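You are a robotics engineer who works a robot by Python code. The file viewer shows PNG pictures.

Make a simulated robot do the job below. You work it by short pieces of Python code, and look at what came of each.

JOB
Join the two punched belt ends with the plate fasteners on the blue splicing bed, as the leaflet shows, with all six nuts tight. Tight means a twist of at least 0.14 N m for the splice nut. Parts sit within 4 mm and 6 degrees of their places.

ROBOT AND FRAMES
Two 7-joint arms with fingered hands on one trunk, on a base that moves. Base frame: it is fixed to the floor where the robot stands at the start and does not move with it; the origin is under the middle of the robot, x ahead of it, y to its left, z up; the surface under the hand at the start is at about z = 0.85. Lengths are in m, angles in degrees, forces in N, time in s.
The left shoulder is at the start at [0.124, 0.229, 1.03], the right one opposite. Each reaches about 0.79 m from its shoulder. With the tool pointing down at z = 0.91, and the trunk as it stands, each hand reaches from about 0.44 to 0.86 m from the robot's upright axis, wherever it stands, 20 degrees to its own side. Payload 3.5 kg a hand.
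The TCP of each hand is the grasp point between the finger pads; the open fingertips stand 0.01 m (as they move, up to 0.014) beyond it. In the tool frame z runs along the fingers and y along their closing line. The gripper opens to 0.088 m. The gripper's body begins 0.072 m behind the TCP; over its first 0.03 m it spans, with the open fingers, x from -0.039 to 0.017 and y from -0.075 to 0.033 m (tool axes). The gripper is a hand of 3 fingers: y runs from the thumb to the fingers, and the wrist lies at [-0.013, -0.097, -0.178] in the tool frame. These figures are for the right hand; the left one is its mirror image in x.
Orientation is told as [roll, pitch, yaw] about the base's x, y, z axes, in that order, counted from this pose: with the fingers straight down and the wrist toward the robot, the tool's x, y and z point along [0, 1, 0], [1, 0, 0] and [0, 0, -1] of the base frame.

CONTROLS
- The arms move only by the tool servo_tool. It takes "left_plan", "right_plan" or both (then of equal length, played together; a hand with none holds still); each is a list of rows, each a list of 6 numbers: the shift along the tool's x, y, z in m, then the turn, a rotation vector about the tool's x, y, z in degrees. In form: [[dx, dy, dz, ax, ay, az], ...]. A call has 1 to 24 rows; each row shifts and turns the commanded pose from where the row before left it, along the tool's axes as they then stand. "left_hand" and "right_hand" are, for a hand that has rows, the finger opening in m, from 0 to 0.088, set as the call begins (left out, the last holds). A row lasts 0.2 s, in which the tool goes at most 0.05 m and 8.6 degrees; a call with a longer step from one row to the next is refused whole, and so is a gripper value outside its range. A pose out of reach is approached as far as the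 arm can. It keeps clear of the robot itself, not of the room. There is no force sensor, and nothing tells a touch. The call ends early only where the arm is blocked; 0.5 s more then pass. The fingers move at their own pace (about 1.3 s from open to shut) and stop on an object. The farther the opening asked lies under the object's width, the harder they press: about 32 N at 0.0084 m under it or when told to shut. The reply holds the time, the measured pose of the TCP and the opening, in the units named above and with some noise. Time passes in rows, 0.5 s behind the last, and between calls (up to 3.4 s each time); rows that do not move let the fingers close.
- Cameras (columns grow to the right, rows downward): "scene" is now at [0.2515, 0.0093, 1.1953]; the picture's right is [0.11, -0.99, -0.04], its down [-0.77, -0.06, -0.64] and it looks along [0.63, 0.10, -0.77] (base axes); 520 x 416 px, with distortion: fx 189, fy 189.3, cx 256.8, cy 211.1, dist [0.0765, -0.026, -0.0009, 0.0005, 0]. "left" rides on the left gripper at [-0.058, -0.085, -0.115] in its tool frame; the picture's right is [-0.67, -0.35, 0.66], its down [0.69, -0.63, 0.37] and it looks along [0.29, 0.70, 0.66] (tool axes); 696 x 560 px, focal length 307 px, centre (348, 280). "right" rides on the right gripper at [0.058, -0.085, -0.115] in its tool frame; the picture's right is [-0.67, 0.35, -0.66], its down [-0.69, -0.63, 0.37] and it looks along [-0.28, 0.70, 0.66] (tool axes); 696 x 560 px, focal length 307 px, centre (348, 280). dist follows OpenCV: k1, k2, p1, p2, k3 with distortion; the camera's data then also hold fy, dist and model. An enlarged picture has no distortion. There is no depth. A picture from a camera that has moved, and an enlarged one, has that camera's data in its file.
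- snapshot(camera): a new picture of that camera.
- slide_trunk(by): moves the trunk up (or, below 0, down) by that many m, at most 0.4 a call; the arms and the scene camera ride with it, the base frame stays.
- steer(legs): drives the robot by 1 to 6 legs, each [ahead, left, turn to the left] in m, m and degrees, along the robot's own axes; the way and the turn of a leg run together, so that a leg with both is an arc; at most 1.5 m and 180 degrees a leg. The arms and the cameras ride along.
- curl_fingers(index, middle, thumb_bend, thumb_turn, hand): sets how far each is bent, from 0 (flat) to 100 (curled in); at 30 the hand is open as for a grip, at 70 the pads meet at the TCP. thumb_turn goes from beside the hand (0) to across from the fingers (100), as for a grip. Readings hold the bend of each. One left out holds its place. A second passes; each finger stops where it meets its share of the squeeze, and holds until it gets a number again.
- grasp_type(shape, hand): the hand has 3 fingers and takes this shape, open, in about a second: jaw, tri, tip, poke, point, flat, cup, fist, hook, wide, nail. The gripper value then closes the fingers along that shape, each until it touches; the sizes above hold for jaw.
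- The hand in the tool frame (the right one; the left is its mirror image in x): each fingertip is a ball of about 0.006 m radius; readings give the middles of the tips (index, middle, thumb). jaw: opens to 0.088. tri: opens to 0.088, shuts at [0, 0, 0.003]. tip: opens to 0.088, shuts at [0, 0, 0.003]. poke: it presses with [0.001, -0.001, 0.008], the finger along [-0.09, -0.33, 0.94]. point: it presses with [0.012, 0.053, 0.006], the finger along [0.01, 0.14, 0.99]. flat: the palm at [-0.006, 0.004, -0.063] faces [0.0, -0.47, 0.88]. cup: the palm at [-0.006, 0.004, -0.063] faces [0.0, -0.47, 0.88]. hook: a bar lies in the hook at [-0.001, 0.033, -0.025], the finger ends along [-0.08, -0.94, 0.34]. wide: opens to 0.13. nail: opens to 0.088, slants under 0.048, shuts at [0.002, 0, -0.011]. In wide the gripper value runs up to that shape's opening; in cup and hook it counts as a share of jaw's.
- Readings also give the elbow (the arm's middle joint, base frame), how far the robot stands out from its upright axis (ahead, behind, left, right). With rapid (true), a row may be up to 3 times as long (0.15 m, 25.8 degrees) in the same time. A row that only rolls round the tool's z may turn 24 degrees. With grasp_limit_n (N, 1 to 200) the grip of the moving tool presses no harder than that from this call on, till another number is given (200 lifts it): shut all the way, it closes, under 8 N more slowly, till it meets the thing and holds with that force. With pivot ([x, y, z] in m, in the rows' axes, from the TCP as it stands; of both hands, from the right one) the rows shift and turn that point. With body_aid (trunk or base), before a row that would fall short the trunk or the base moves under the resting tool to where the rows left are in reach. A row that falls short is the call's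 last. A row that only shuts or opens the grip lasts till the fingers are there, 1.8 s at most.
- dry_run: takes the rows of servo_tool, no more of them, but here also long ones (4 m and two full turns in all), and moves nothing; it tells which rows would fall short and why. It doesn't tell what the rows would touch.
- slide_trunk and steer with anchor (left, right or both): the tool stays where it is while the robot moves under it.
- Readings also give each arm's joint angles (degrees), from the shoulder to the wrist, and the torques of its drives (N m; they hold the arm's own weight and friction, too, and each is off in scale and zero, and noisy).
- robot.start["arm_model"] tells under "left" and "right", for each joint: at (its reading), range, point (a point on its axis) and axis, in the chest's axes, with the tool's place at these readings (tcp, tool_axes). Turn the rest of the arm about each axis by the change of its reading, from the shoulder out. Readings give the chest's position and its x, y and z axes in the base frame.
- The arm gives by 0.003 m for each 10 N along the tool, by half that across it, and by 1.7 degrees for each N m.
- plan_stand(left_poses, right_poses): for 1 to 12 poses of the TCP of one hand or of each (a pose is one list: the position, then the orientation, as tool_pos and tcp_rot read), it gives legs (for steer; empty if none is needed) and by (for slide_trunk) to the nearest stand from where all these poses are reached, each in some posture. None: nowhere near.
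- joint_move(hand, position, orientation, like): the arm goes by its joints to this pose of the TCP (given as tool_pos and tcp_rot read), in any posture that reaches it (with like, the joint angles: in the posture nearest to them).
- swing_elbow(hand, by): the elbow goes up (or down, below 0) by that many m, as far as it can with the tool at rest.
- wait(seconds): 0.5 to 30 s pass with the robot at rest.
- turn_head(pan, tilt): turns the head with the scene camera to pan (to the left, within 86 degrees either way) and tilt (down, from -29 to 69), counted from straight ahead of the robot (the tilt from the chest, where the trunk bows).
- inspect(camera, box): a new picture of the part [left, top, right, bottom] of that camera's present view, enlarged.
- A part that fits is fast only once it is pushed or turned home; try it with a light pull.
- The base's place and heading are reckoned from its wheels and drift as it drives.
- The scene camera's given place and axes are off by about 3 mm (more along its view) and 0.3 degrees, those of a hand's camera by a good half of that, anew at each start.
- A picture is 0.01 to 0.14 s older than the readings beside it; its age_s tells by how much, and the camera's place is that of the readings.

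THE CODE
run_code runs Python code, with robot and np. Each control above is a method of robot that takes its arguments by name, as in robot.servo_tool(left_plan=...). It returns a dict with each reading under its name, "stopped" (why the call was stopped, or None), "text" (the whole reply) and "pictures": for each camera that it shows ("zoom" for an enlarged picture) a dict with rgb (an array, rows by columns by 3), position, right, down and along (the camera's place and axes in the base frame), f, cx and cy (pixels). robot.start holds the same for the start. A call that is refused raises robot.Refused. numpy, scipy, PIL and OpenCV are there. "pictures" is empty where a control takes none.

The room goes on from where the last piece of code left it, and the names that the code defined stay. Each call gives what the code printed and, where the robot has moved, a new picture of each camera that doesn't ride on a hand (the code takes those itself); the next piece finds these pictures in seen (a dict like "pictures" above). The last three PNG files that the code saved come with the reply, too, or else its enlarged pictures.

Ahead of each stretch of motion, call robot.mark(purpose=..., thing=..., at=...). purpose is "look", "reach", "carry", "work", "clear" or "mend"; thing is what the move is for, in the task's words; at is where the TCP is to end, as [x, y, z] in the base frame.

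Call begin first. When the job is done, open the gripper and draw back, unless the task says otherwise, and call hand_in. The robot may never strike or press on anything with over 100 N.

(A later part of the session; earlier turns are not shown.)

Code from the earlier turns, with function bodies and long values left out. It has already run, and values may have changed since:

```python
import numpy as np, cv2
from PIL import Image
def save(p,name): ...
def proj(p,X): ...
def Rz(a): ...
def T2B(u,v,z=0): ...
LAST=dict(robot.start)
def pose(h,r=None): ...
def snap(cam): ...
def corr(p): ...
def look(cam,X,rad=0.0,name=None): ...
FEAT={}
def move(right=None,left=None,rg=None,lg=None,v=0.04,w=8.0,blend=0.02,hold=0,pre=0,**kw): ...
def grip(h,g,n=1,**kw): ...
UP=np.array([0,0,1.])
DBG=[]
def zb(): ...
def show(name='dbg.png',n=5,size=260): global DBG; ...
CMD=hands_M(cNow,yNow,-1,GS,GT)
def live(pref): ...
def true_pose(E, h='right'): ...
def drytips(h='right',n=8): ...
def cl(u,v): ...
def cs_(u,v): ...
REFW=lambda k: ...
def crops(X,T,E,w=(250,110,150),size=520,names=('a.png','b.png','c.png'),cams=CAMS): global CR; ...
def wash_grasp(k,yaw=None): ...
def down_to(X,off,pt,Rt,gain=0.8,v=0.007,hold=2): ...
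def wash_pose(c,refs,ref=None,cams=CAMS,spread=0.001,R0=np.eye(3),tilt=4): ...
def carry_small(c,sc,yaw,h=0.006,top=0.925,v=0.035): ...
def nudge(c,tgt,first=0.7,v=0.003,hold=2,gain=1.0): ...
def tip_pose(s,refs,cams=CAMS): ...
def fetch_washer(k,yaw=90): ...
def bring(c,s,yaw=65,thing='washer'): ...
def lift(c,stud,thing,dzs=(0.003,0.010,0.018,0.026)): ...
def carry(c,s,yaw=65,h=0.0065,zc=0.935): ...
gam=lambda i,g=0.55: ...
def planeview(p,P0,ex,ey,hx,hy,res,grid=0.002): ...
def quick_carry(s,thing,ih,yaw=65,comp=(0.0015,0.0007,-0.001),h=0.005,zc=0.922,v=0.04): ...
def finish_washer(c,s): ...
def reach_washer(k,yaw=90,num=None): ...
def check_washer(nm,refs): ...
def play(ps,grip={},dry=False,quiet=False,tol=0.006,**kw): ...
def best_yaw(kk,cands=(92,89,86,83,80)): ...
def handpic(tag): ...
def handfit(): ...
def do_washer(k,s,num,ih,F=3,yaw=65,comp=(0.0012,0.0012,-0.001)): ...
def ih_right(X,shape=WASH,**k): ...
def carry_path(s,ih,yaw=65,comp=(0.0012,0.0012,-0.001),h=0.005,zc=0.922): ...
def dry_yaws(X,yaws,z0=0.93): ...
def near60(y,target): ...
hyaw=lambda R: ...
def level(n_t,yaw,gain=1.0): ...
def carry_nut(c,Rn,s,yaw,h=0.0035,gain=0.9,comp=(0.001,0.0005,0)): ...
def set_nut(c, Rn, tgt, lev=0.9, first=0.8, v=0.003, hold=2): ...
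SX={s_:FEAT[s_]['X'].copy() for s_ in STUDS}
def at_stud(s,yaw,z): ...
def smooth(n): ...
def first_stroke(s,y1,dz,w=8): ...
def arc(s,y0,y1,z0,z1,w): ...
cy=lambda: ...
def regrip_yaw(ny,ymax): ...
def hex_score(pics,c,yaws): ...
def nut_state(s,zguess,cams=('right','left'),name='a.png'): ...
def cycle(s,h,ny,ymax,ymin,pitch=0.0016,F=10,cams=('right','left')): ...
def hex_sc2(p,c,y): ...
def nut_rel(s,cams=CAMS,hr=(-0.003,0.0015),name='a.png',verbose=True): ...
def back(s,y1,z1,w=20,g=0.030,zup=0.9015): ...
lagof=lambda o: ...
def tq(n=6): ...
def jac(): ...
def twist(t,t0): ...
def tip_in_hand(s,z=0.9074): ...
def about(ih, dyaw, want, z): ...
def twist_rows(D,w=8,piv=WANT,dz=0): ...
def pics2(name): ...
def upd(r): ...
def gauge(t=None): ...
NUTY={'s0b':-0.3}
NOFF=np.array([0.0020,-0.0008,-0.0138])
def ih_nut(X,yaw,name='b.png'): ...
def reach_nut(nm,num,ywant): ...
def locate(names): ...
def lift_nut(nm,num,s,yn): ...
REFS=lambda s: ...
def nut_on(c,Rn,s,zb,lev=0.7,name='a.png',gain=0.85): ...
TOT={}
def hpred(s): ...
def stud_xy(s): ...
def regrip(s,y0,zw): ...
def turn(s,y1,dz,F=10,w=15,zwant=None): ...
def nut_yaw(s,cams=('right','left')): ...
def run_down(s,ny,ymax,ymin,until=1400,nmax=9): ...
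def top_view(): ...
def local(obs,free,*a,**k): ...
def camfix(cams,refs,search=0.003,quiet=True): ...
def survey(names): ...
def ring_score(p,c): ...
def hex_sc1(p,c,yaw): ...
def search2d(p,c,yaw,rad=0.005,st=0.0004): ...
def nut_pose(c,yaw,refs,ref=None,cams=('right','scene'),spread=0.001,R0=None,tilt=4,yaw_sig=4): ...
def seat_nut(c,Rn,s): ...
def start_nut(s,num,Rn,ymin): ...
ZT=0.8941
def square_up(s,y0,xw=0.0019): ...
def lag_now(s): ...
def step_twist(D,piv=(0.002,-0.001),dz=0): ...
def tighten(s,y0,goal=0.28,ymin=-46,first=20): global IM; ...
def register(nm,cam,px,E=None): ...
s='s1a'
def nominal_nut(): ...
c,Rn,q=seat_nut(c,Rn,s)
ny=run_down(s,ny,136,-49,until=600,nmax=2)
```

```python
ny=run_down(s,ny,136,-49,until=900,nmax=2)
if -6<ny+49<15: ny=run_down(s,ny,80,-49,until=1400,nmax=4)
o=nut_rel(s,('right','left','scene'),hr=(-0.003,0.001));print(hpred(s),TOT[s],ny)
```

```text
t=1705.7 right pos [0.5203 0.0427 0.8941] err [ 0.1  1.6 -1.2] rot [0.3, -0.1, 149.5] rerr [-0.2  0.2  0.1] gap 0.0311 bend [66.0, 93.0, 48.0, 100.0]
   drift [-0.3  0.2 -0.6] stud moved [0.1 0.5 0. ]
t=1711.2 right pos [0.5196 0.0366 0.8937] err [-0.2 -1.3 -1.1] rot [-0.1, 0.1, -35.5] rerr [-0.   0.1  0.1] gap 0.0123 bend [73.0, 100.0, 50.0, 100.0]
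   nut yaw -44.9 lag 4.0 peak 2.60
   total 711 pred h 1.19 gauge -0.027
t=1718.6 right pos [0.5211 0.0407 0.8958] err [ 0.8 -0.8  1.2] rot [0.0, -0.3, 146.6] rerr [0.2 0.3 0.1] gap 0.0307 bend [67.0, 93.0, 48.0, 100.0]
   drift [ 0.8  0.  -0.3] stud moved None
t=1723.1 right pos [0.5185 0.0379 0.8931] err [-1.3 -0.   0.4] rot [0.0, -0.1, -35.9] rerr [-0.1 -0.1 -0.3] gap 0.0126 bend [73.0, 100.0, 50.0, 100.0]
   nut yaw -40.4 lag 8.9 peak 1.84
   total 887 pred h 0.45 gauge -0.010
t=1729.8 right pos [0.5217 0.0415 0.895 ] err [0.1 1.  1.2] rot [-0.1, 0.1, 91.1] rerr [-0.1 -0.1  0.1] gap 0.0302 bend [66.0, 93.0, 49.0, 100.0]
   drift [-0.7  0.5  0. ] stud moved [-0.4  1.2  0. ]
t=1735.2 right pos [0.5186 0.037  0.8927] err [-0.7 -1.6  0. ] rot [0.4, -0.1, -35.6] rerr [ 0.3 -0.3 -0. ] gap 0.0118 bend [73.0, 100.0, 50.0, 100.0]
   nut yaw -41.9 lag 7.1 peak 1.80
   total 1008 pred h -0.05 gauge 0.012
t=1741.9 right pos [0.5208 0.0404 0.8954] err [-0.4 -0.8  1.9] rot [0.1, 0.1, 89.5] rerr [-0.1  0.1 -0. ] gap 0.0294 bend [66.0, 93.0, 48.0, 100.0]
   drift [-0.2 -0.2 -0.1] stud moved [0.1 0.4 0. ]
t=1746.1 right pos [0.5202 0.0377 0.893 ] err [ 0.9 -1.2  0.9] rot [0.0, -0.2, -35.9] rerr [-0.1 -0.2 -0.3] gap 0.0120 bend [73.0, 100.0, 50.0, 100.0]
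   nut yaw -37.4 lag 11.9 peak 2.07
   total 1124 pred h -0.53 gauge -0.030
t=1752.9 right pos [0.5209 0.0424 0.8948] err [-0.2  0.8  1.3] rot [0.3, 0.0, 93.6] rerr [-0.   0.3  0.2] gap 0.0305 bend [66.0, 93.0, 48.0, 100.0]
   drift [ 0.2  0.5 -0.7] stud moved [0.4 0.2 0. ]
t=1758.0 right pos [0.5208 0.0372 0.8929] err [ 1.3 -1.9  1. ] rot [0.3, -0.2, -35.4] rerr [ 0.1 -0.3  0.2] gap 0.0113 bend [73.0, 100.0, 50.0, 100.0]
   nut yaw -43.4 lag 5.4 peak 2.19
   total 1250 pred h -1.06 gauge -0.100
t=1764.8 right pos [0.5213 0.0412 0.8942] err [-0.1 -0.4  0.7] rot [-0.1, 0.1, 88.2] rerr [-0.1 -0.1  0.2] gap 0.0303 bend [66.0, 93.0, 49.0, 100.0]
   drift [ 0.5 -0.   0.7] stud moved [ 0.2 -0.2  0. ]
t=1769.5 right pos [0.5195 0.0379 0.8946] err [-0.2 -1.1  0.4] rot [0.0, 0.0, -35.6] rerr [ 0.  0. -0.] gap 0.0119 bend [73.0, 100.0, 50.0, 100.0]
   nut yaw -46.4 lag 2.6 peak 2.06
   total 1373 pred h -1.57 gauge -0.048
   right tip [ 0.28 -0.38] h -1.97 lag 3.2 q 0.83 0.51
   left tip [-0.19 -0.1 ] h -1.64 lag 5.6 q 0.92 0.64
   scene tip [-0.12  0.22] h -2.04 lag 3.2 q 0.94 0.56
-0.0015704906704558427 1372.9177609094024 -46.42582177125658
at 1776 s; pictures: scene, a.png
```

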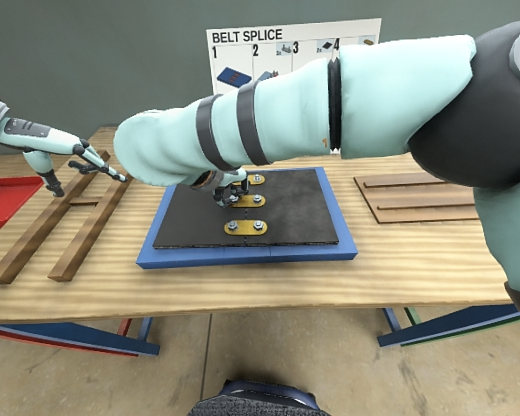

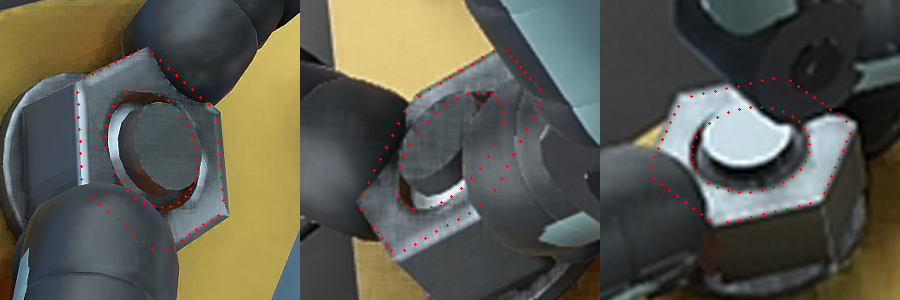

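```python
ny=run_down(s,ny,20,-49,until=1450,nmax=1)
y0=near60(ny,70)-1;print('y0',y0)
robot.mark(purpose='work',thing='nut 4',at=at_stud(s,0,ZT)[0].tolist())
gm=tighten(s,y0)
```

```text
t=1780.6 right pos [0.5203 0.0403 0.8934] err [-1.1  0.6 -0.1] rot [-0.1, 0.1, 24.9] rerr [-0.1  0.  -0.1] gap 0.0301 bend [66.0, 93.0, 49.0, 100.0]
   drift [-0.2  1.  -0.4] stud moved None
t=1784.0 right pos [0.5189 0.0375 0.8933] err [-0.8 -1.5  0.2] rot [0.2, -0.2, -35.8] rerr [ 0.  -0.3 -0.2] gap 0.0124 bend [73.0, 100.0, 50.0, 100.0]
   nut yaw -47.9 lag 1.3 peak 2.34
   total 1434 pred h -1.83 gauge -0.064
y0 71.07417822874342
t=1789.4 right pos [0.5219 0.0406 0.8936] err [ 0.3 -0.8 -0.5] rot [0.1, -0.2, 84.3] rerr [ 0.2  0.1 -0.2] gap 0.0300 bend [66.0, 93.0, 49.0, 100.0]
   drift [-0.1 -0.2  0.3] stud moved [ 0.1 -0.   0. ]
tq [16.615  3.845  7.195  1.335 -0.045  0.14  -0.01 ] sd [0.075 0.115 0.005 0.095 0.015 0.01  0.   ]
  stud in hand [  3.42   0.59 -13.8 ] q 0.83 nut yaw 74.6 lag 3.8
t=1795.6 right pos [0.52   0.0401 0.8957] err [-0.7 -1.2  1. ] rot [0.1, -0.1, 84.3] rerr [ 0.1  0.1 -0.2] gap 0.0111 bend [72.0, 98.0, 50.0, 100.0]
g0 -0.015 shut -0.006 [[0.0024, 0.0131, -0.0093], [0.0017, -0.0112, -0.0107]]
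  yaw 51.1 gauge -0.008 lag 2 gap 0.0108 z 0.8956 [[0.0023, 0.0121, -0.0101], [0.0023, -0.0129, -0.0108]] [0.39, 0.43, 0.06] err [ 0.7 -0.9 -0.9]
  yaw 31.1 gauge 0.034 lag 2 gap 0.0105 z 0.8956 [[0.0032, 0.0122, -0.0098], [0.0023, -0.0129, -0.0108]] [-0.05, 0.07, 0.04] err [ 0.9 -0.8 -0.9]
  yaw 11.1 gauge 0.042 lag 6 gap 0.0104 z 0.8959 [[0.0032, 0.0122, -0.0098], [0.0011, -0.0126, -0.011]] [-0.24, -0.38, 0.0] err [ 1.  -0.9 -1.2]
  yaw -8.9 gauge 0.140 lag 10 gap 0.0104 z 0.8959 [[0.0032, 0.0122, -0.0098], [0.0011, -0.0126, -0.011]] [0.22, -0.46, 0.02] err [ 1.1 -0.8 -1.2]
  yaw -18.9 gauge 0.127 lag 12 gap 0.0100 z 0.8961 [[0.0032, 0.0122, -0.0098], [0.0011, -0.0126, -0.011]] [0.35, -0.5, -0.01] err [ 0.8 -0.8 -1.4]
  yaw -28.9 gauge 0.252 lag 14 gap 0.0101 z 0.8961 [[0.0032, 0.0122, -0.0098], [0.0001, -0.013, -0.0112]] [0.43, -0.45, 0.09] err [ 0.9 -0.6 -1.4]
  yaw -38.9 gauge 0.241 lag 18 gap 0.0102 z 0.8963 [[0.0032, 0.0122, -0.0098], [0.0002, -0.0145, -0.0111]] [0.28, -0.25, 0.13] err [ 0.6  0.  -1.6]
  yaw -46.0 gauge 0.382 lag 20 gap 0.0106 z 0.8963 [[0.0049, 0.013, -0.0101], [0.0002, -0.0145, -0.0111]] [1.01, -0.15, 0.13] err [ 1.  -0.1 -1.6]
at 1808 s; pictures: scene, a.png, b.png
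```

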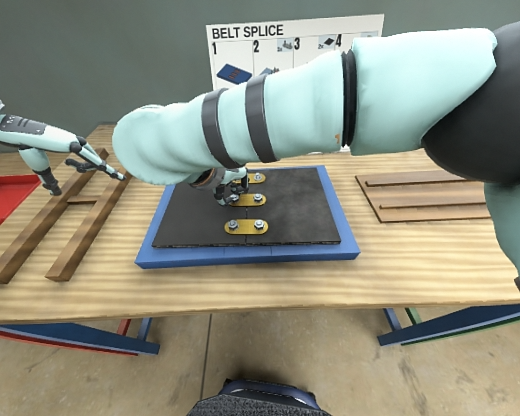

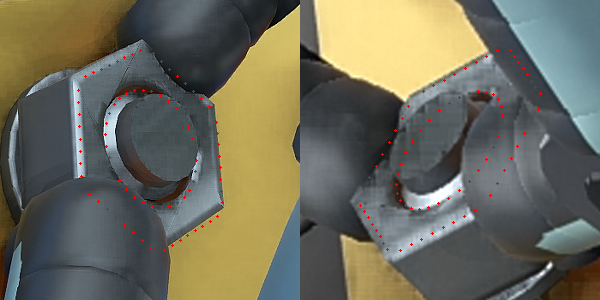

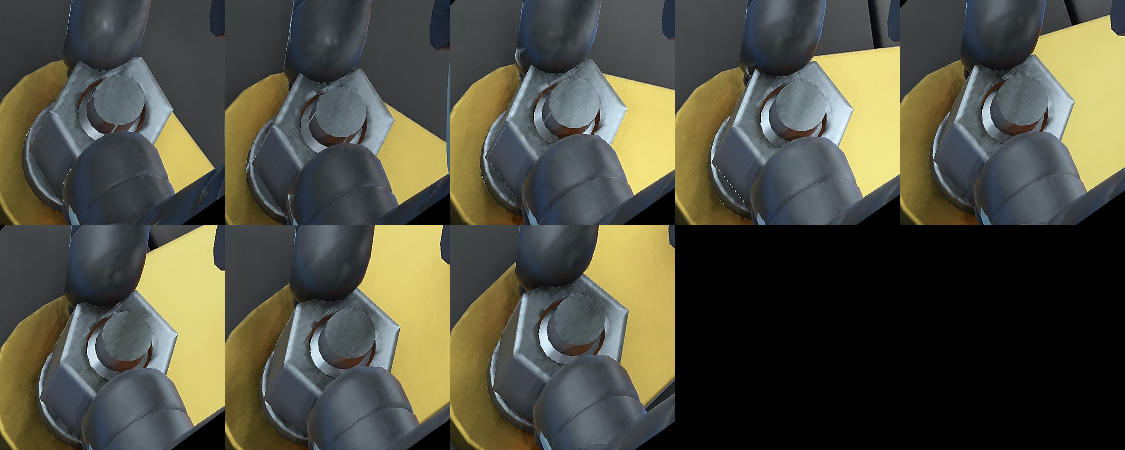

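```python
t=tq(3);print(gauge(t));ny=nut_yaw(s);NUTY[s]=ny;TOT[s]=1431+74.6-ny;FEAT[s]['gone']=True;print(TOT[s])
robot.mark(purpose='clear',thing='nut 4',at=np.r_[CMD['right'][0][:2],0.924].tolist())
play({'right':[CMD['right']]*3},{'right':0.030});print(LAST['right_fingertips'])
print(FEAT['n4'],FEAT.keys())
ih,yn=reach_nut('n4',5,35)
p=snap('right');Image.fromarray(p['rgb']).save('b.png')
```

```text
tq [13.68   5.9    4.423 -0.683  1.023 -0.223  0.057] sd [0.014 0.022 0.031 0.017 0.021 0.009 0.012]
0.302071692326719
   nut yaw -25.4 lag 20.2 peak 1.41
1531.0258217712565
t=1814.9 right pos [0.5173 0.039  0.8959] err [-1.   0.8  1.2] rot [-0.2, -0.1, -32.5] rerr [-0.2  0.   0.1] gap 0.0307 bend [66.0, 93.0, 47.0, 100.0]
[[0.0017, 0.0212, -0.01], [-0.0072, -0.0037, -0.0397], [0.0014, -0.0216, -0.0116]]
{'X': array([ 0.536 , -0.4897,  0.858 ]), 'shape': (array([[ 0.0082, -0.0038],
       [ 0.0082, -0.0027],
       [ 0.0082, -0.0016],
       [ 0.0082, -0.0005],
       [ 0.0082,  0.0005],
       [ 0.0082,  0.0016],
       [ 0.0082,  0.0027],
       [ 0.0082,  0.0038],
       [ 0.0074,  0.0052],
       [ 0.0065,  0.0057],
       [ 0.0055,  0.0063],
       [ 0.0046,  0.0068],
       [ 0.0036,  0.0074],
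       [ 0.0027,  0.0079],
       [ 0.0017,  0.0085],
       [ 0.0008,  0.009 ],
       [-0.0008,  0.009 ],
       [-0.0017,  0.0085],
       [-0.0027,  0.0079],
       [-0.0036,  0.0074],
       [-0.0046,  0.0068],
       [-0.0055,  0.0063],
       [-0.0065,  0.0057],
       [-0.0074,  0.0052],
       [-0.0082,  0.0038],
       [-0.0082,  0.0027],
       [-0.0082,  0.0016],
       [-0.0082,  0.0005],
       [-0.0082, -0.0005],
       [-0.0082, -0.0016],
       [-0.0082, -0.0027],
       [-0.0082, -0.0038],
       [-0.0074, -0.0052],
       [-0.0065, -0.0057],
       [-0.0055, -0.0063],
       [-0.0046, -0.0068],
       [-0.0036, -0.0074],
       [-0.0027, -0.0079],
       [-0.0017, -0.0085],
       [-0.0008, -0.009 ],
       [ 0.0008, -0.009 ],
       [ 0.0017, -0.0085],
       [ 0.0027, -0.0079],
       [ 0.0036, -0.0074],
       [ 0.0046, -0.0068],
       [ 0.0055, -0.0063],
       [ 0.0065, -0.0057],
       [ 0.0074, -0.0052],
       [ 0.0053,  0.    ],
       [ 0.0052,  0.001 ],
       [ 0.0049,  0.002 ],
       [ 0.0044,  0.0029],
       [ 0.0037,  0.0037],
       [ 0.0029,  0.0044],
       [ 0.002 ,  0.0049],
       [ 0.001 ,  0.0052],
       [ 0.    ,  0.0053],
       [-0.001 ,  0.0052],
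       [-0.002 ,  0.0049],
       [-0.0029,  0.0044],
       [-0.0037,  0.0037],
       [-0.0044,  0.0029],
       [-0.0049,  0.002 ],
       [-0.0052,  0.001 ],
       [-0.0053,  0.    ],
       [-0.0052, -0.001 ],
       [-0.0049, -0.002 ],
       [-0.0044, -0.0029],
       [-0.0037, -0.0037],
       [-0.0029, -0.0044],
       [-0.002 , -0.0049],
       [-0.001 , -0.0052],
       [-0.    , -0.0053],
       [ 0.001 , -0.0052],
       [ 0.002 , -0.0049],
       [ 0.0029, -0.0044],
       [ 0.0037, -0.0037],
       [ 0.0044, -0.0029],
       [ 0.0049, -0.002 ],
       [ 0.0052, -0.001 ]]), array([[ 1.    ,  0.    ],
       [ 1.    ,  0.    ],
       [ 1.    ,  0.    ],
       [ 1.    ,  0.    ],
       [ 1.    ,  0.    ],
       [ 1.    ,  0.    ],
       [ 1.    ,  0.    ],
       [ 1.    ,  0.    ],
       [ 0.5   ,  0.866 ],
       [ 0.5   ,  0.866 ],
       [ 0.5   ,  0.866 ],
       [ 0.5   ,  0.866 ],
       [ 0.5   ,  0.866 ],
       [ 0.5   ,  0.866 ],
       [ 0.5   ,  0.866 ],
       [ 0.5   ,  0.866 ],
       [-0.5   ,  0.866 ],
       [-0.5   ,  0.866 ],
       [-0.5   ,  0.866 ],
       [-0.5   ,  0.866 ],
       [-0.5   ,  0.866 ],
       [-0.5   ,  0.866 ],
       [-0.5   ,  0.866 ],
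       [-0.5   ,  0.866 ],
       [-1.    ,  0.    ],
       [-1.    ,  0.    ],
       [-1.    ,  0.    ],
       [-1.    ,  0.    ],
       [-1.    ,  0.    ],
       [-1.    ,  0.    ],
       [-1.    ,  0.    ],
       [-1.    ,  0.    ],
       [-0.5   , -0.866 ],
       [-0.5   , -0.866 ],
       [-0.5   , -0.866 ],
       [-0.5   , -0.866 ],
       [-0.5   , -0.866 ],
       [-0.5   , -0.866 ],
       [-0.5   , -0.866 ],
       [-0.5   , -0.866 ],
       [ 0.5   , -0.866 ],
       [ 0.5   , -0.866 ],
       [ 0.5   , -0.866 ],
       [ 0.5   , -0.866 ],
       [ 0.5   , -0.866 ],
       [ 0.5   , -0.866 ],
       [ 0.5   , -0.866 ],
       [ 0.5   , -0.866 ],
       [-1.    , -0.    ],
       [-0.9808, -0.1951],
       [-0.9239, -0.3827],
       [-0.8315, -0.5556],
       [-0.7071, -0.7071],
       [-0.5556, -0.8315],
       [-0.3827, -0.9239],
       [-0.1951, -0.9808],
       [-0.    , -1.    ],
       [ 0.1951, -0.9808],
       [ 0.3827, -0.9239],
       [ 0.5556, -0.8315],
       [ 0.7071, -0.7071],
       [ 0.8315, -0.5556],
       [ 0.9239, -0.3827],
       [ 0.9808, -0.1951],
       [ 1.    , -0.    ],
       [ 0.9808,  0.1951],
       [ 0.9239,  0.3827],
       [ 0.8315,  0.5556],
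       [ 0.7071,  0.7071],
       [ 0.5556,  0.8315],
       [ 0.3827,  0.9239],
       [ 0.1951,  0.9808],
       [ 0.    ,  1.    ],
       [-0.1951,  0.9808],
       [-0.3827,  0.9239],
       [-0.5556,  0.8315],
       [-0.7071,  0.7071],
       [-0.8315,  0.5556],
       [-0.9239,  0.3827],
       [-0.9808,  0.1951]])), 'yaw': np.float64(47.48151371417387), 'rot': [0], 'rad': 0.015, 'gone': True} dict_keys(['k0', 'k1', 'k2', 'p0a', 'p0b', 'p1a', 'p1b', 'p2a', 'p2b', 'w0', 'w1', 'w2', 'w3', 'w4', 'w5', 't0', 't1', 't2', 'n0', 'n1', 'n2', 'n3', 'old_p0a', 'old_p0b', 'ha', 'hb', 'hp', 's2a', 's2b', 's1a', 's1b', 's0a', 's0b', 'bF0', 'bF1', 'bF2', 'bN0', 'bN1', 'bN2', 'o1_s0a', 'o1_s0b', 'o1_s1a', 'o1_s1b', 'o1_s2a', 'o1_s2b', 'o_w1', 'o_w0', 'o_w2', 'o_w4', 'o2_w0', 'o_n0', 'o2_s0a', 'o2_s0b', 'n4'])
DRY 17 every row is in reach
right fingertips at the last pose, as now bent (base frame): [[0.55, -0.476, 0.855], [0.539, -0.5, 0.885], [0.521, -0.508, 0.856]]
t=1819.8 right pos [ 0.5379 -0.4928  0.863 ] err [ 0.5 -1.1  1.6] rot [-0.1, 0.0, 47.3] rerr [-0.1 -0.1 -0.2] gap 0.0304 bend [66.0, 93.0, 47.0, 100.0]
elbow [0.2008, -0.6162, 1.1014] [83.0, 115.4, -74.9, 105.2, 148.0, -54.7, -31.4]
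right cam: nut in hand [3.19 0.38 4.99] yaw-hand 0.1 {'r0': 0.62}
t=1823.0 right pos [ 0.5362 -0.4902  0.8453] err [-1.1  0.3  2.7] rot [0.0, -0.1, 47.4] rerr [ 0.1 -0.1 -0.1] gap 0.0308 bend [67.0, 93.0, 48.0, 100.0]
right cam: nut in hand [ -1.62   0.18 -12.7 ] yaw-hand -0.4 {'r0': 0.7}
[[0.0014, 0.0211, -0.0107], [-0.0069, -0.0033, -0.0405], [0.0014, -0.0216, -0.0116]]
at 1825 s; pictures: scene, a.png, b.png
```

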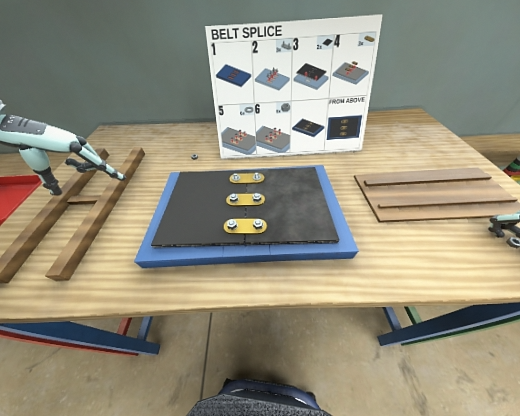

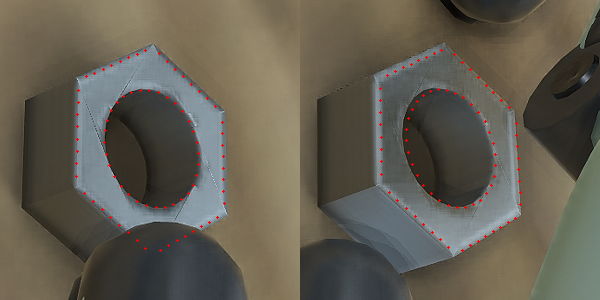

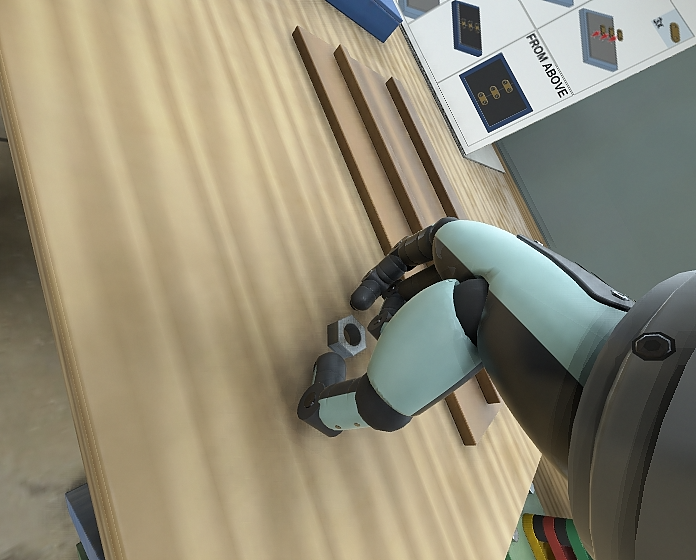

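```python
print(NOFF,ih,pose('right')[0],CMD['right'][0])
pp=corr(snap('right'))
for v in (-0.53,-0.55,-0.57):
    X=T2B(np.array([-0.107,v,0.858])) if True else None
    print(v,X,proj(pp,X))
survey(['s2a','s2b','s1a','s1b','s0a','s0b'])
```

```text
[ 0.002  -0.0008 -0.0138] [-0.0016  0.0002 -0.0127] [ 0.5362 -0.4902  0.8453] [ 0.5373 -0.4905  0.8426]
Traceback (most recent call last):
  File "code249", line 4, in <module>
    X=T2B(np.array([-0.107,v,0.858])) if True else None
      ~~~^^^^^^^^^^^^^^^^^^^^^^^^^^^^
TypeError: T2B() missing 1 required positional argument: 'v'
at 1827 s; pictures: none, as the robot has not moved
```

```python
survey(['s2a','s2b','s1a','s1b','s0a','s0b'])
```

```text
refs [('s2a', 's'), ('s2b', 's'), ('s2a', 'l'), ('s2b', 'l')] [] {'l': [0.8, -0.1, -0.2], 's': [0.3, 0.1, 0.1]}
s2a c [0.5886 0.0566 0.9075] uvz mm [ 0.23  0.12 -0.03] roll/pitch/yaw [ -0.     0.   -13.43] {'s0': 0.96, 'l1': 1.0}
s2b c [0.5991 0.0078 0.9076] uvz mm [-0.31 -0.01  0.06] roll/pitch/yaw [ -0.     0.   -13.43] {'s0': 1.0, 'l1': 1.0}
s1a c [0.5202 0.0415 0.9077] uvz mm [-0.5  -0.4   0.01] roll/pitch/yaw [ -0.     0.   -13.43] {'s0': 0.9, 'l1': 0.92}
    nut h -2.36 (-2.40) yaw -24.1 was -25.4 {'s0': 0.8, 'l1': 0.74}
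s1b c [ 0.53   -0.0075  0.9079] uvz mm [0.37 1.16 0.16] roll/pitch/yaw [ -0.     0.   -13.43] {'s0': 0.88, 'l1': 0.83}
    nut h -2.28 (-2.00) yaw 43.9 was 30.7 {'s0': 0.78, 'l1': 0.69}
s0a c [0.4521 0.0253 0.9081] uvz mm [0.85 1.59 0.08] roll/pitch/yaw [  0.     0.   -13.43] {'s0': 0.77, 'l1': 0.79}
    nut h -2.50 (-2.60) yaw 39.6 was 38.5 {'s0': 0.85, 'l1': 0.78}
s0b c [ 0.4616 -0.0237  0.9082] uvz mm [0.03 2.28 0.36] roll/pitch/yaw [ -0.     0.   -13.43] {'s0': 0.96, 'l1': 0.69}
    nut h -2.36 (-2.40) yaw 12.4 was 11.0 {'s0': 0.82, 'l1': 0.54}
at 1840 s; pictures: a.png
```

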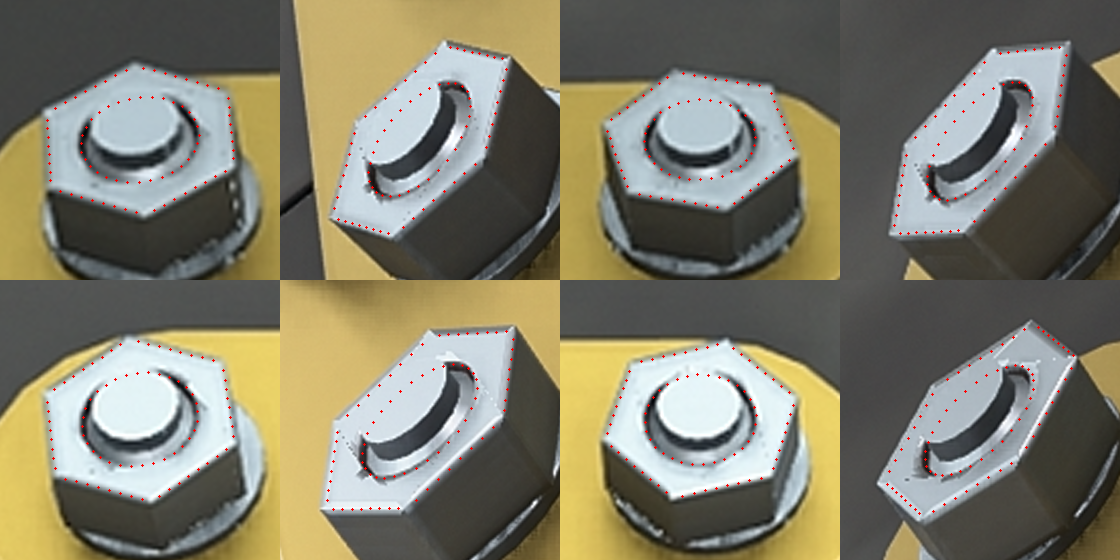

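```python
p_,R_=pose('right');d=R_@(ih-NOFF);p,R=CMD['right']
robot.mark(purpose='reach',thing='nut 5',at=(p+d*[0.7,0.7,0]).tolist())
move(right=[(p+d*[0.7,0.7,0],R)],v=0.005,blend=0.002,hold=2)
DBG.clear();ih,q=ih_nut(FEAT['n4']['X'],yn);print(LAST['right_fingertips']);show('a.png',size=330)
s='s2a'
for yw in (100,110,120,130,-40,-50,-60):
    print(yw, play({'right':[at_stud(s,yw,0.90)]},dry=True)['text'][:200] if False else '')
```

```text
t=1840.4 right pos [ 0.5387 -0.491   0.845 ] err [-1.   0.8  2.4] rot [-0.1, -0.2, 47.4] rerr [ 0.1 -0.2 -0.1] gap 0.0308 bend [66.0, 93.0, 47.0, 100.0]
right cam: nut in hand [  1.59   0.93 -13.  ] yaw-hand 0.4 {'r0': 0.68}
[[0.0014, 0.0211, -0.0107], [-0.0069, -0.0033, -0.0405], [0.0014, -0.0216, -0.0116]]
100 
110 
120 
130 
-40 
-50 
-60 
at 1840 s; pictures: scene, a.png
```

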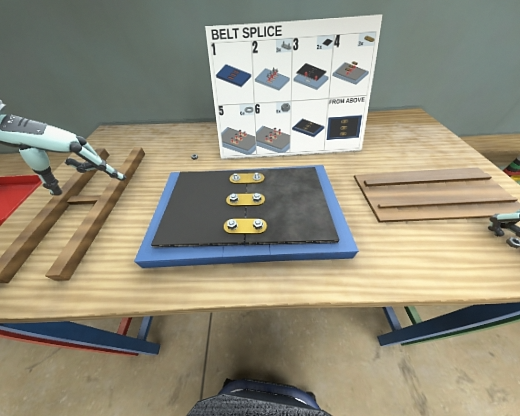

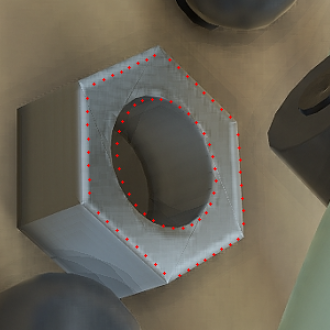

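```python
for n in ('s0a','s0b','s1a','s1b'):FEAT[n]['gone']=False
print(REFS(s),live('n'))
grip('right',0.0,grasp_limit_n=5);print(LAST['right_fingertips']);assert LAST['right_finger_gap']>0.008
robot.mark(purpose='carry',thing='nut 5',at=(SX[s]-0.009*UP).tolist())
p0,R0=CMD['right']
play({'right':[(p0+dz*UP,R0) for dz in (0.004,0.012,0.020,0.032,0.046,0.058,0.064)]});print(LAST['right_fingertips'])
p=snap('right');Image.fromarray(p['rgb']).save('b.png')
c,Rn=nominal_nut();pz=look('right',c,0.02);save(pz,'a.png')
```

```text
['s0a', 's0b', 's1a', 's1b'] []
t=1843.6 right pos [ 0.5401 -0.4908  0.8468] err [0.4 1.  4.2] rot [0.1, 0.0, 47.3] rerr [ 0.1  0.1 -0.2] gap 0.0139 bend [73.0, 93.0, 50.0, 100.0]
[[0.0023, 0.011, -0.0097], [-0.0071, -0.0038, -0.0404], [0.0016, -0.0151, -0.0112]]
t=1845.4 right pos [ 0.5399 -0.4915  0.9071] err [0.2 0.3 0.5] rot [0.2, 0.1, 47.3] rerr [ 0.1  0.2 -0.2] gap 0.0131 bend [73.0, 99.0, 50.0, 100.0]
[[0.0023, 0.011, -0.0097], [-0.0073, -0.002, -0.0476], [0.0019, -0.0147, -0.0122]]
at 1846 s; pictures: scene, b.png, a.png
```

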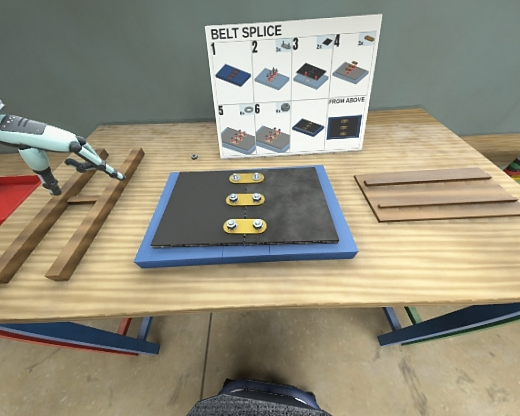

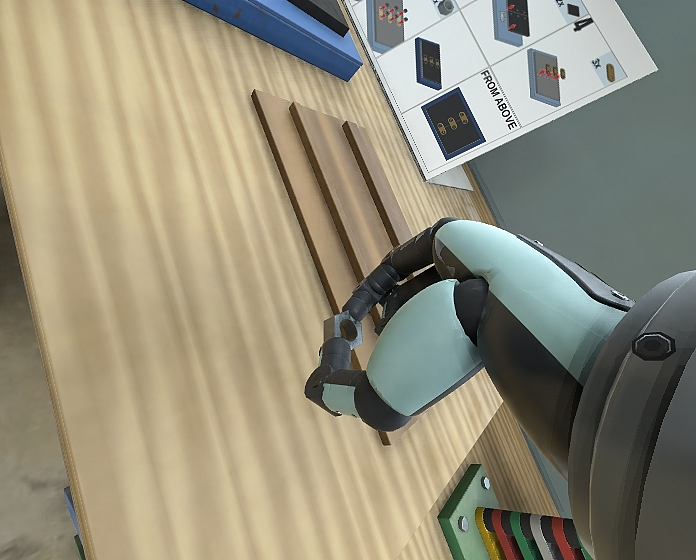

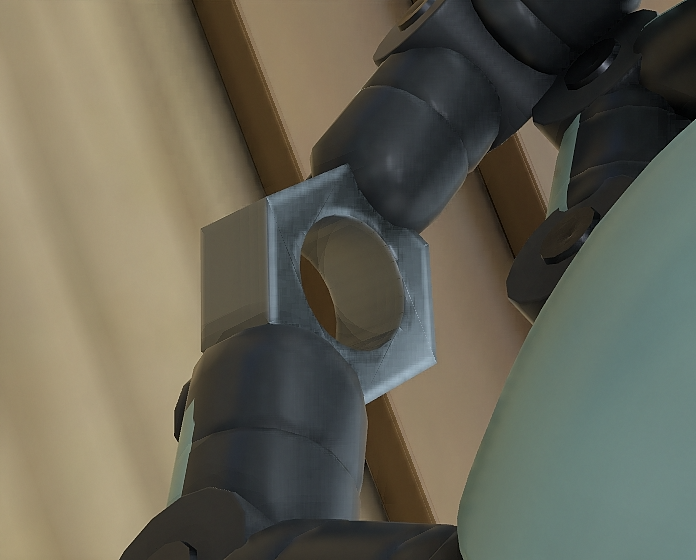

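```python
tgt,R2=carry_nut(c,Rn,s,108,h=0.003,gain=0.8,comp=(0.0025,0.0015,0.001))
c,Rn,q=nut_pose(tgt,0,REFS(s),ref=SX[s],R0=R2,tilt=6,spread=0.0018);show('a.png',size=330);print(LAST['right_fingertips'],LAST['right_joint angles'])
```

```text
DRY 21 every row is in reach
right fingertips at the last pose, as now bent (base frame): [[0.58, 0.065, 0.916], [0.595, 0.058, 0.953], [0.593, 0.043, 0.918]]
t=1853.0 right pos [0.5894 0.0596 0.9063] err [2.  2.5 1.2] rot [0.2, -1.1, 121.4] rerr [-0.  0. -0.] gap 0.0130 bend [73.0, 99.0, 50.0, 100.0]
c [0.5906 0.0584 0.9185] uvz mm [ 2.32  1.28 11.09] roll/pitch/yaw [  2.63  -1.92 108.  ] {'r0': 0.6, 's1': 0.81}
  miss 0.00 normal uv deg [ 3.1 -1. ] in hand [ -0.3  -1.4 -12.3] nut yaw - hand 0.0
[[0.0029, 0.0104, -0.0112], [-0.0073, -0.002, -0.0476], [0.0019, -0.0147, -0.0122]] [114.9, 10.4, -55.6, 28.3, 147.1, -108.8, -36.7]
at 1854 s; pictures: scene, a.png
```

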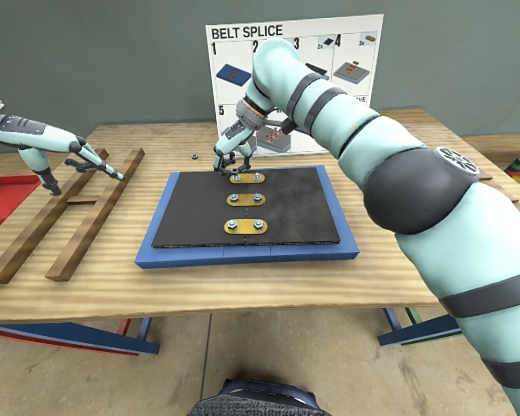

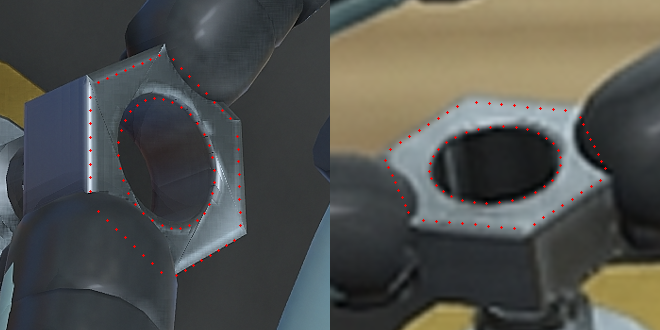

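```python
c,Rn,q=seat_nut(c,Rn,s);print(pose('right')[0],cy())
```

```text
t=1858.0 right pos [0.5855 0.0545 0.9023] err [-1.  -1.1  1.2] rot [-1.6, 0.2, 121.3] rerr [-0.   0.1 -0.1] gap 0.0131 bend [74.0, 99.0, 50.0, 100.0]
c [0.5863 0.0539 0.9155] uvz mm [-2.92 -2.13  8.03] roll/pitch/yaw [ -2.6   -7.26 112.94] {'r0': 0.34, 's1': 0.68}
  miss 0.46 normal uv deg [ 0.4 -7.7] in hand [ -0.7  -1.  -13.2] nut yaw - hand 5.1
[[0.0029, 0.0104, -0.0112], [-0.0073, -0.002, -0.0476], [0.0019, -0.0147, -0.0122]]
bottom [-2.98 -1.03 -0.09]
Traceback (most recent call last):
  File "code254", line 1, in <module>
    c,Rn,q=seat_nut(c,Rn,s);print(pose('right')[0],cy())
           ~~~~~~~~^^^^^^^^
  File "code231", line 4, in seat_nut
    assert np.hypot(*d[:2])<0.0016 and sum(q.values())>1.05 and Rn[2,2]>0.992
           ^^^^^^^^^^^^^^^^^^^^^^^^^^^^^^^^^^^^^^^^^^^^^^^^^^^^^^^^^^^^^^^^^^
AssertionError
at 1859 s; pictures: scene, a.png
```

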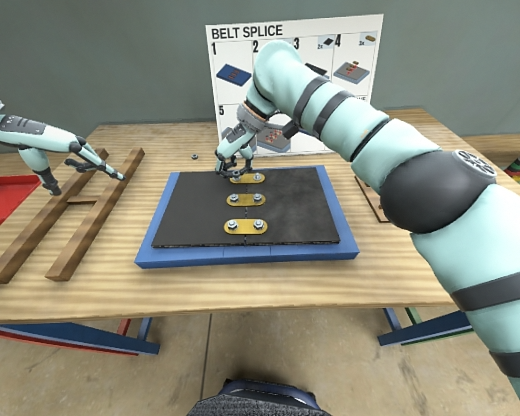

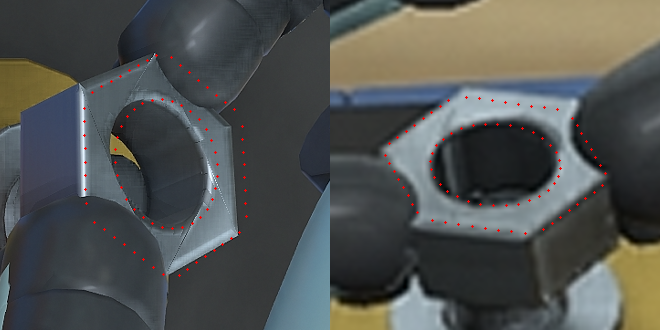

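```python
p,R=pose('right')
res=[]
for dy in (-6,-3,0,3):
    c0=p+R@np.array([-0.0005,-0.0013,-0.0125])
    res.append(nut_pose(c0,0,REFS(s),ref=SX[s],R0=Rz(hyaw(R)+dy),tilt=6,spread=0.0018,cams=('right','scene','left')))
show('a.png',n=3,size=300)
```

```text
c [0.5868 0.054  0.9156] uvz mm [-2.44 -2.12  8.2 ] roll/pitch/yaw [ -2.91   0.79 108.27] {'r0': 0.57, 's1': 0.8, 'l2': 0.44}
  miss 0.54 normal uv deg [-3.  -0.2] in hand [ -1.2  -1.1 -13.3] nut yaw - hand 0.4
c [0.5864 0.054  0.9157] uvz mm [-2.76 -2.07  8.2 ] roll/pitch/yaw [ -2.16   1.7  108.41] {'r0': 0.64, 's1': 0.81, 'l2': 0.42}
  miss 0.23 normal uv deg [-2.6  0.9] in hand [ -0.9  -1.  -13.3] nut yaw - hand 0.5
c [0.5865 0.0541 0.9152] uvz mm [-2.68 -1.93  7.76] roll/pitch/yaw [ -3.31  -0.49 106.91] {'r0': 0.38, 's1': 0.88, 'l2': 0.46}
  miss 0.42 normal uv deg [-3.  -1.4] in hand [ -1.   -0.9 -12.9] nut yaw - hand -1.0
c [0.5864 0.0541 0.9153] uvz mm [-2.73 -1.96  7.86] roll/pitch/yaw [ -2.91  -0.37 107.19] {'r0': 0.49, 's1': 0.85, 'l2': 0.53}
  miss 0.51 normal uv deg [-2.7 -1.2] in hand [ -0.9  -0.9 -13. ] nut yaw - hand -0.7
at 1874 s; pictures: a.png
```

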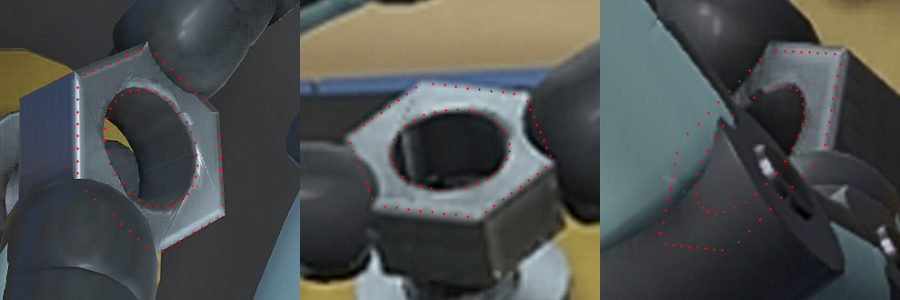

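```python
c,Rn,q=res[1]
c,Rn,q=nut_on(c,Rn,s,0.0002,lev=0.5,gain=0.55)
```

```text
t=1876.7 right pos [0.5873 0.0557 0.9021] err [ 0.1 -1.4  0.7] rot [-0.6, -0.6, 121.3] rerr [-0.  -0.  -0.1] gap 0.0120 bend [73.0, 99.0, 50.0, 100.0]
c [0.5883 0.0558 0.915 ] uvz mm [-0.52 -0.7   7.5 ] roll/pitch/yaw [ -2.    -0.71 106.8 ] {'r0': 0.54, 's1': 0.78}
  miss 0.06 normal uv deg [-1.7 -1.3] in hand [ -1.   -0.3 -12.8] nut yaw - hand -1.1
[[0.0022, 0.0105, -0.01], [-0.0073, -0.002, -0.0476], [0.0019, -0.015, -0.0104]]
at 1878 s; pictures: scene, a.png
```

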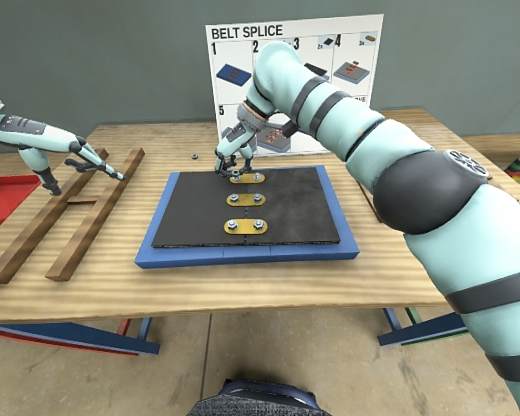

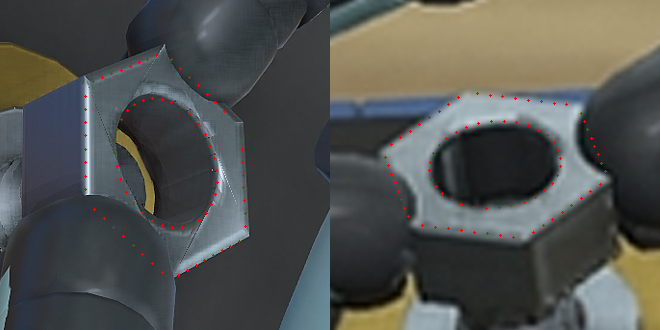

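```python
c,Rn,q=nut_on(c,Rn,s,-0.0046,lev=0.3,gain=0.6);print(pose('right')[0],cy())
```

```text
t=1881.1 right pos [0.5881 0.0575 0.8981] err [0.8 0.1 0.6] rot [0.2, -0.3, 121.3] rerr [-0.2  0.1 -0.1] gap 0.0124 bend [73.0, 99.0, 50.0, 100.0]
c [0.589  0.0567 0.9111] uvz mm [ 0.41 -0.01  3.63] roll/pitch/yaw [ -2.39   0.24 106.67] {'r0': 0.55, 's1': 0.81}
  miss 0.20 normal uv deg [-2.4 -0.5] in hand [ -0.3  -1.1 -13. ] nut yaw - hand -1.2
[[0.003, 0.0109, -0.0105], [-0.0073, -0.002, -0.0476], [0.0019, -0.015, -0.0104]]
[0.5881 0.0575 0.8981] 108.00358171132973
at 1882 s; pictures: scene, a.png
```

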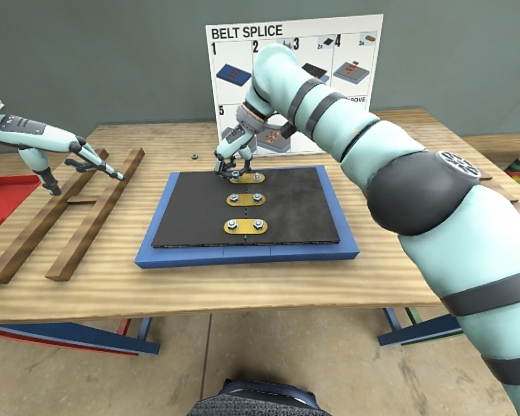

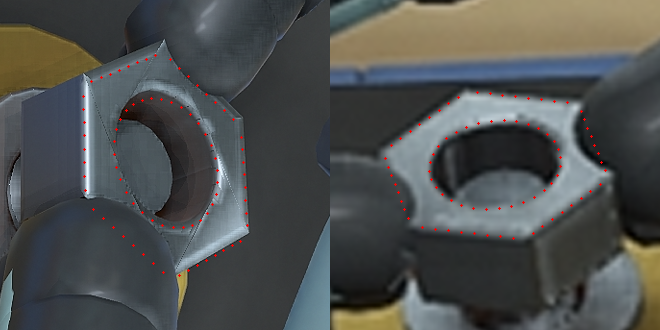

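```python
for y1 in (-55,-62,-70):
    r=play({'right':first_stroke(s,y1,-0.0008)[:24]},dry=True)
r=play({'right':[at_stud(s,y,0.897) for y in (112,116,120,124,128,132,136)]},dry=True)
```

```text
start offset [1.2 1.3 0. ] [-0.4  0.  -0. ] 22
DRY 22 every row is in reach
right fingertips at the last pose, as now bent (base frame): [[0.598, 0.048, 0.909], [0.582, 0.05, 0.945], [0.578, 0.065, 0.909]]
start offset [1.2 1.3 0. ] [-0.4  0.  -0. ] 23
DRY 23 right hand would fall short: row 23 (row 23: the arm would meet the robot's body; short by 0.001 m and 4.0 degrees; no clear posture reaches the last pose from here; it does with the base 0.071 m ahead and 0.071 to the left; it does with the tool turned by [15.0, -1.0, 0.0] degrees about the base axes; with body_aid the robot looks for a place from which the rows are in reach)
right fingertips at the last pose, as now bent (base frame): [[0.597, 0.047, 0.909], [0.581, 0.05, 0.945], [0.579, 0.066, 0.909]]
start offset [1.2 1.3 0. ] [-0.4  0.  -0. ] 24
DRY 24 right hand would fall short: row 22, 23, 24 (row 22: the arm would meet the robot's body; short by 0.0 m and 4.0 degrees; no clear posture reaches the last pose from here; it does with the base 0.071 m ahead and 0.071 to the left; it does with the tool turned by [15.0, -3.0, 0.0] degrees about the base axes; with body_aid the robot looks for a place from which the rows are in reach)
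right fingertips at the last pose, as now bent (base frame): [[0.596, 0.046, 0.909], [0.58, 0.052, 0.945], [0.581, 0.067, 0.909]]
DRY 7 right hand would fall short: row 2, 3, 4, 5, 6, 7 (row 2: the arm is stretched; short by 0.0 m and 4.0 degrees; no clear posture reaches the last pose from here; it does with the base 0.1 m ahead and 0.0 to the left; it does with the tool turned by [26.0, -15.0, 0.0] degrees about the base axes; with body_aid the robot looks for a place from which the rows are in reach)
right fingertips at the last pose, as now bent (base frame): [[0.577, 0.06, 0.909], [0.593, 0.062, 0.945], [0.6, 0.048, 0.909]]
at 1884 s; pictures: scene
```

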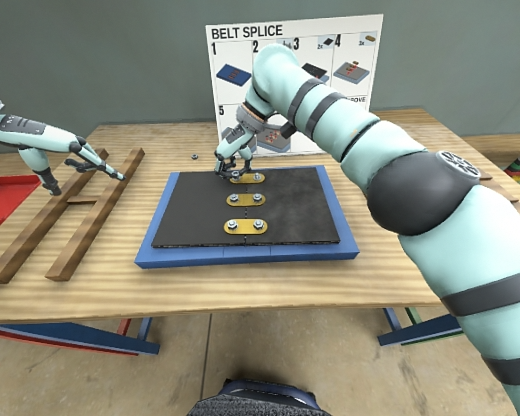

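```python
ny=start_nut(s,5,Rn,-48);print(TOT,pose('right')[0],LAST['right_fingertips'])
p=snap('right');Image.fromarray(p['rgb']).save('b.png');print(proj(corr(p),T2B(-0.107,-0.55,0.858)))
```

```text
start offset [1.2 1.3 0. ] [-0.4  0.  -0. ] 21
DRY 21 every row is in reach
right fingertips at the last pose, as now bent (base frame): [[0.599, 0.05, 0.909], [0.582, 0.049, 0.945], [0.577, 0.064, 0.909]]
t=1889.2 right pos [0.5867 0.0532 0.8989] err [-1.1 -0.4  2.2] rot [0.3, 0.0, -34.8] rerr [ 0.2 -0.2 -0.2] gap 0.0126 bend [73.0, 99.0, 50.0, 100.0]
gauge -0.070
   nut yaw -47.9 lag 0.3 peak 1.99
{'s0a': np.float64(1504.9393099476206), 's1b': np.float64(1542.3837177883934), 's1a': np.float64(1531.0258217712565), 's2a': np.float64(157.4294034825863)} [0.5867 0.0532 0.8989] [[0.0013, 0.0115, -0.01], [-0.0073, -0.002, -0.0476], [0.0015, -0.0152, -0.0121]]
[588.7532 393.9818]
at 1893 s; pictures: scene, a.png, b.png
```

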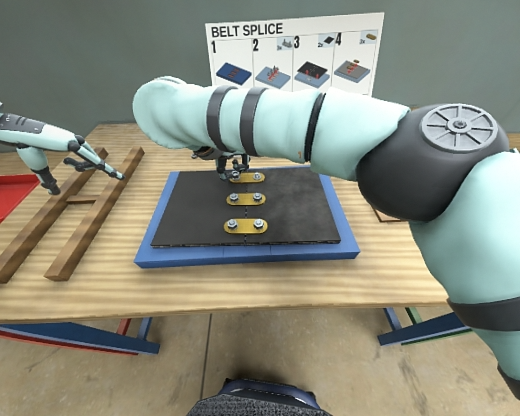

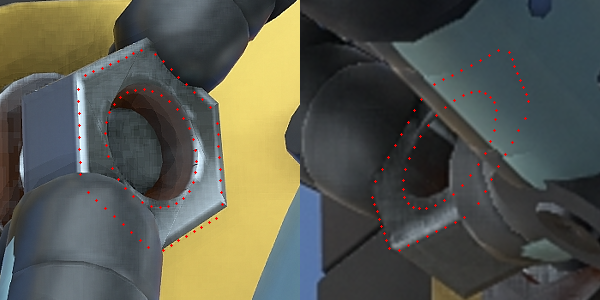

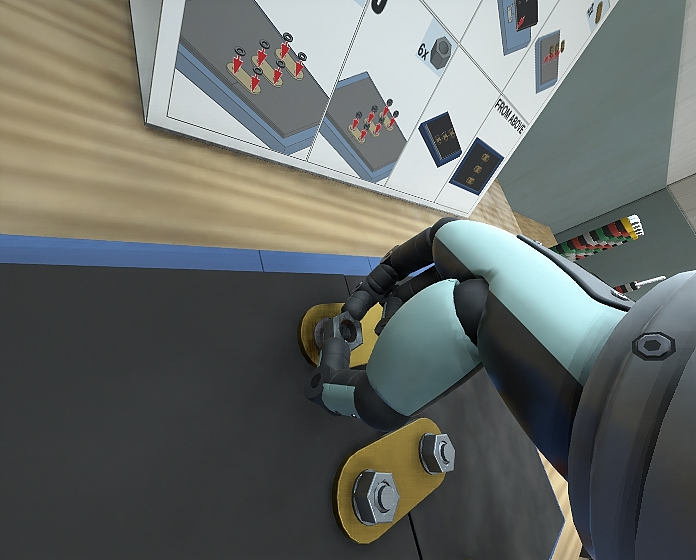

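```python
ny=run_down(s,ny,85,-49,until=600,nmax=3);o=nut_rel(s,('right','left','scene'),hr=(0,0.005));print(hpred(s))
```

```text
t=1898.6 right pos [0.5896 0.0551 0.8988] err [-0.1 -0.9  2.2] rot [0.1, 0.0, 83.1] rerr [ 0.   0.1 -0.4] gap 0.0298 bend [66.0, 93.0, 48.0, 100.0]
   drift [ 0.3 -0.7  1.6] stud moved None
t=1902.2 right pos [0.5893 0.0534 0.8968] err [ 1.5 -0.2  0.6] rot [0.3, -0.4, -35.8] rerr [ 0.  -0.5 -0.2] gap 0.0111 bend [73.0, 100.0, 50.0, 100.0]
   nut yaw -37.4 lag 11.8 peak 1.72
   total 267 pred h 3.04 gauge -0.103
t=1909.2 right pos [0.59   0.0571 0.8973] err [0.4 0.8 1.1] rot [0.0, 0.0, 94.0] rerr [0. 0. 0.] gap 0.0290 bend [67.0, 93.0, 48.0, 100.0]
   drift [0.5 0.2 0. ] stud moved None
t=1913.7 right pos [0.5882 0.0539 0.8947] err [ 0.4  0.3 -0.2] rot [0.5, -0.2, -35.8] rerr [ 0.3 -0.5 -0.2] gap 0.0113 bend [74.0, 100.0, 50.0, 100.0]
   nut yaw -46.4 lag 2.8 peak 1.97
   total 396 pred h 2.50 gauge -0.040
t=1920.5 right pos [0.5894 0.0564 0.8949] err [-0.3  0.3 -0.8] rot [0.2, 0.0, 84.9] rerr [ 0.   0.2 -0.1] gap 0.0304 bend [66.0, 93.0, 48.0, 100.0]
   drift [-0.6 -0.1 -1. ] stud moved None
t=1924.8 right pos [0.5887 0.0531 0.8956] err [ 0.9 -0.5  1.4] rot [0.2, -0.4, -35.4] rerr [-0.1 -0.4  0.2] gap 0.0118 bend [73.0, 100.0, 50.0, 100.0]
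   nut yaw -43.4 lag 5.4 peak 1.99
   total 513 pred h 2.01 gauge -0.094
   right tip [0.25 0.48] h 2.42 lag 3.8 q 0.81 0.59
   scene tip [0.86 0.69] h 1.58 lag 9.9 q 0.94 0.55
0.0020127941521558904
at 1932 s; pictures: scene, a.png
```

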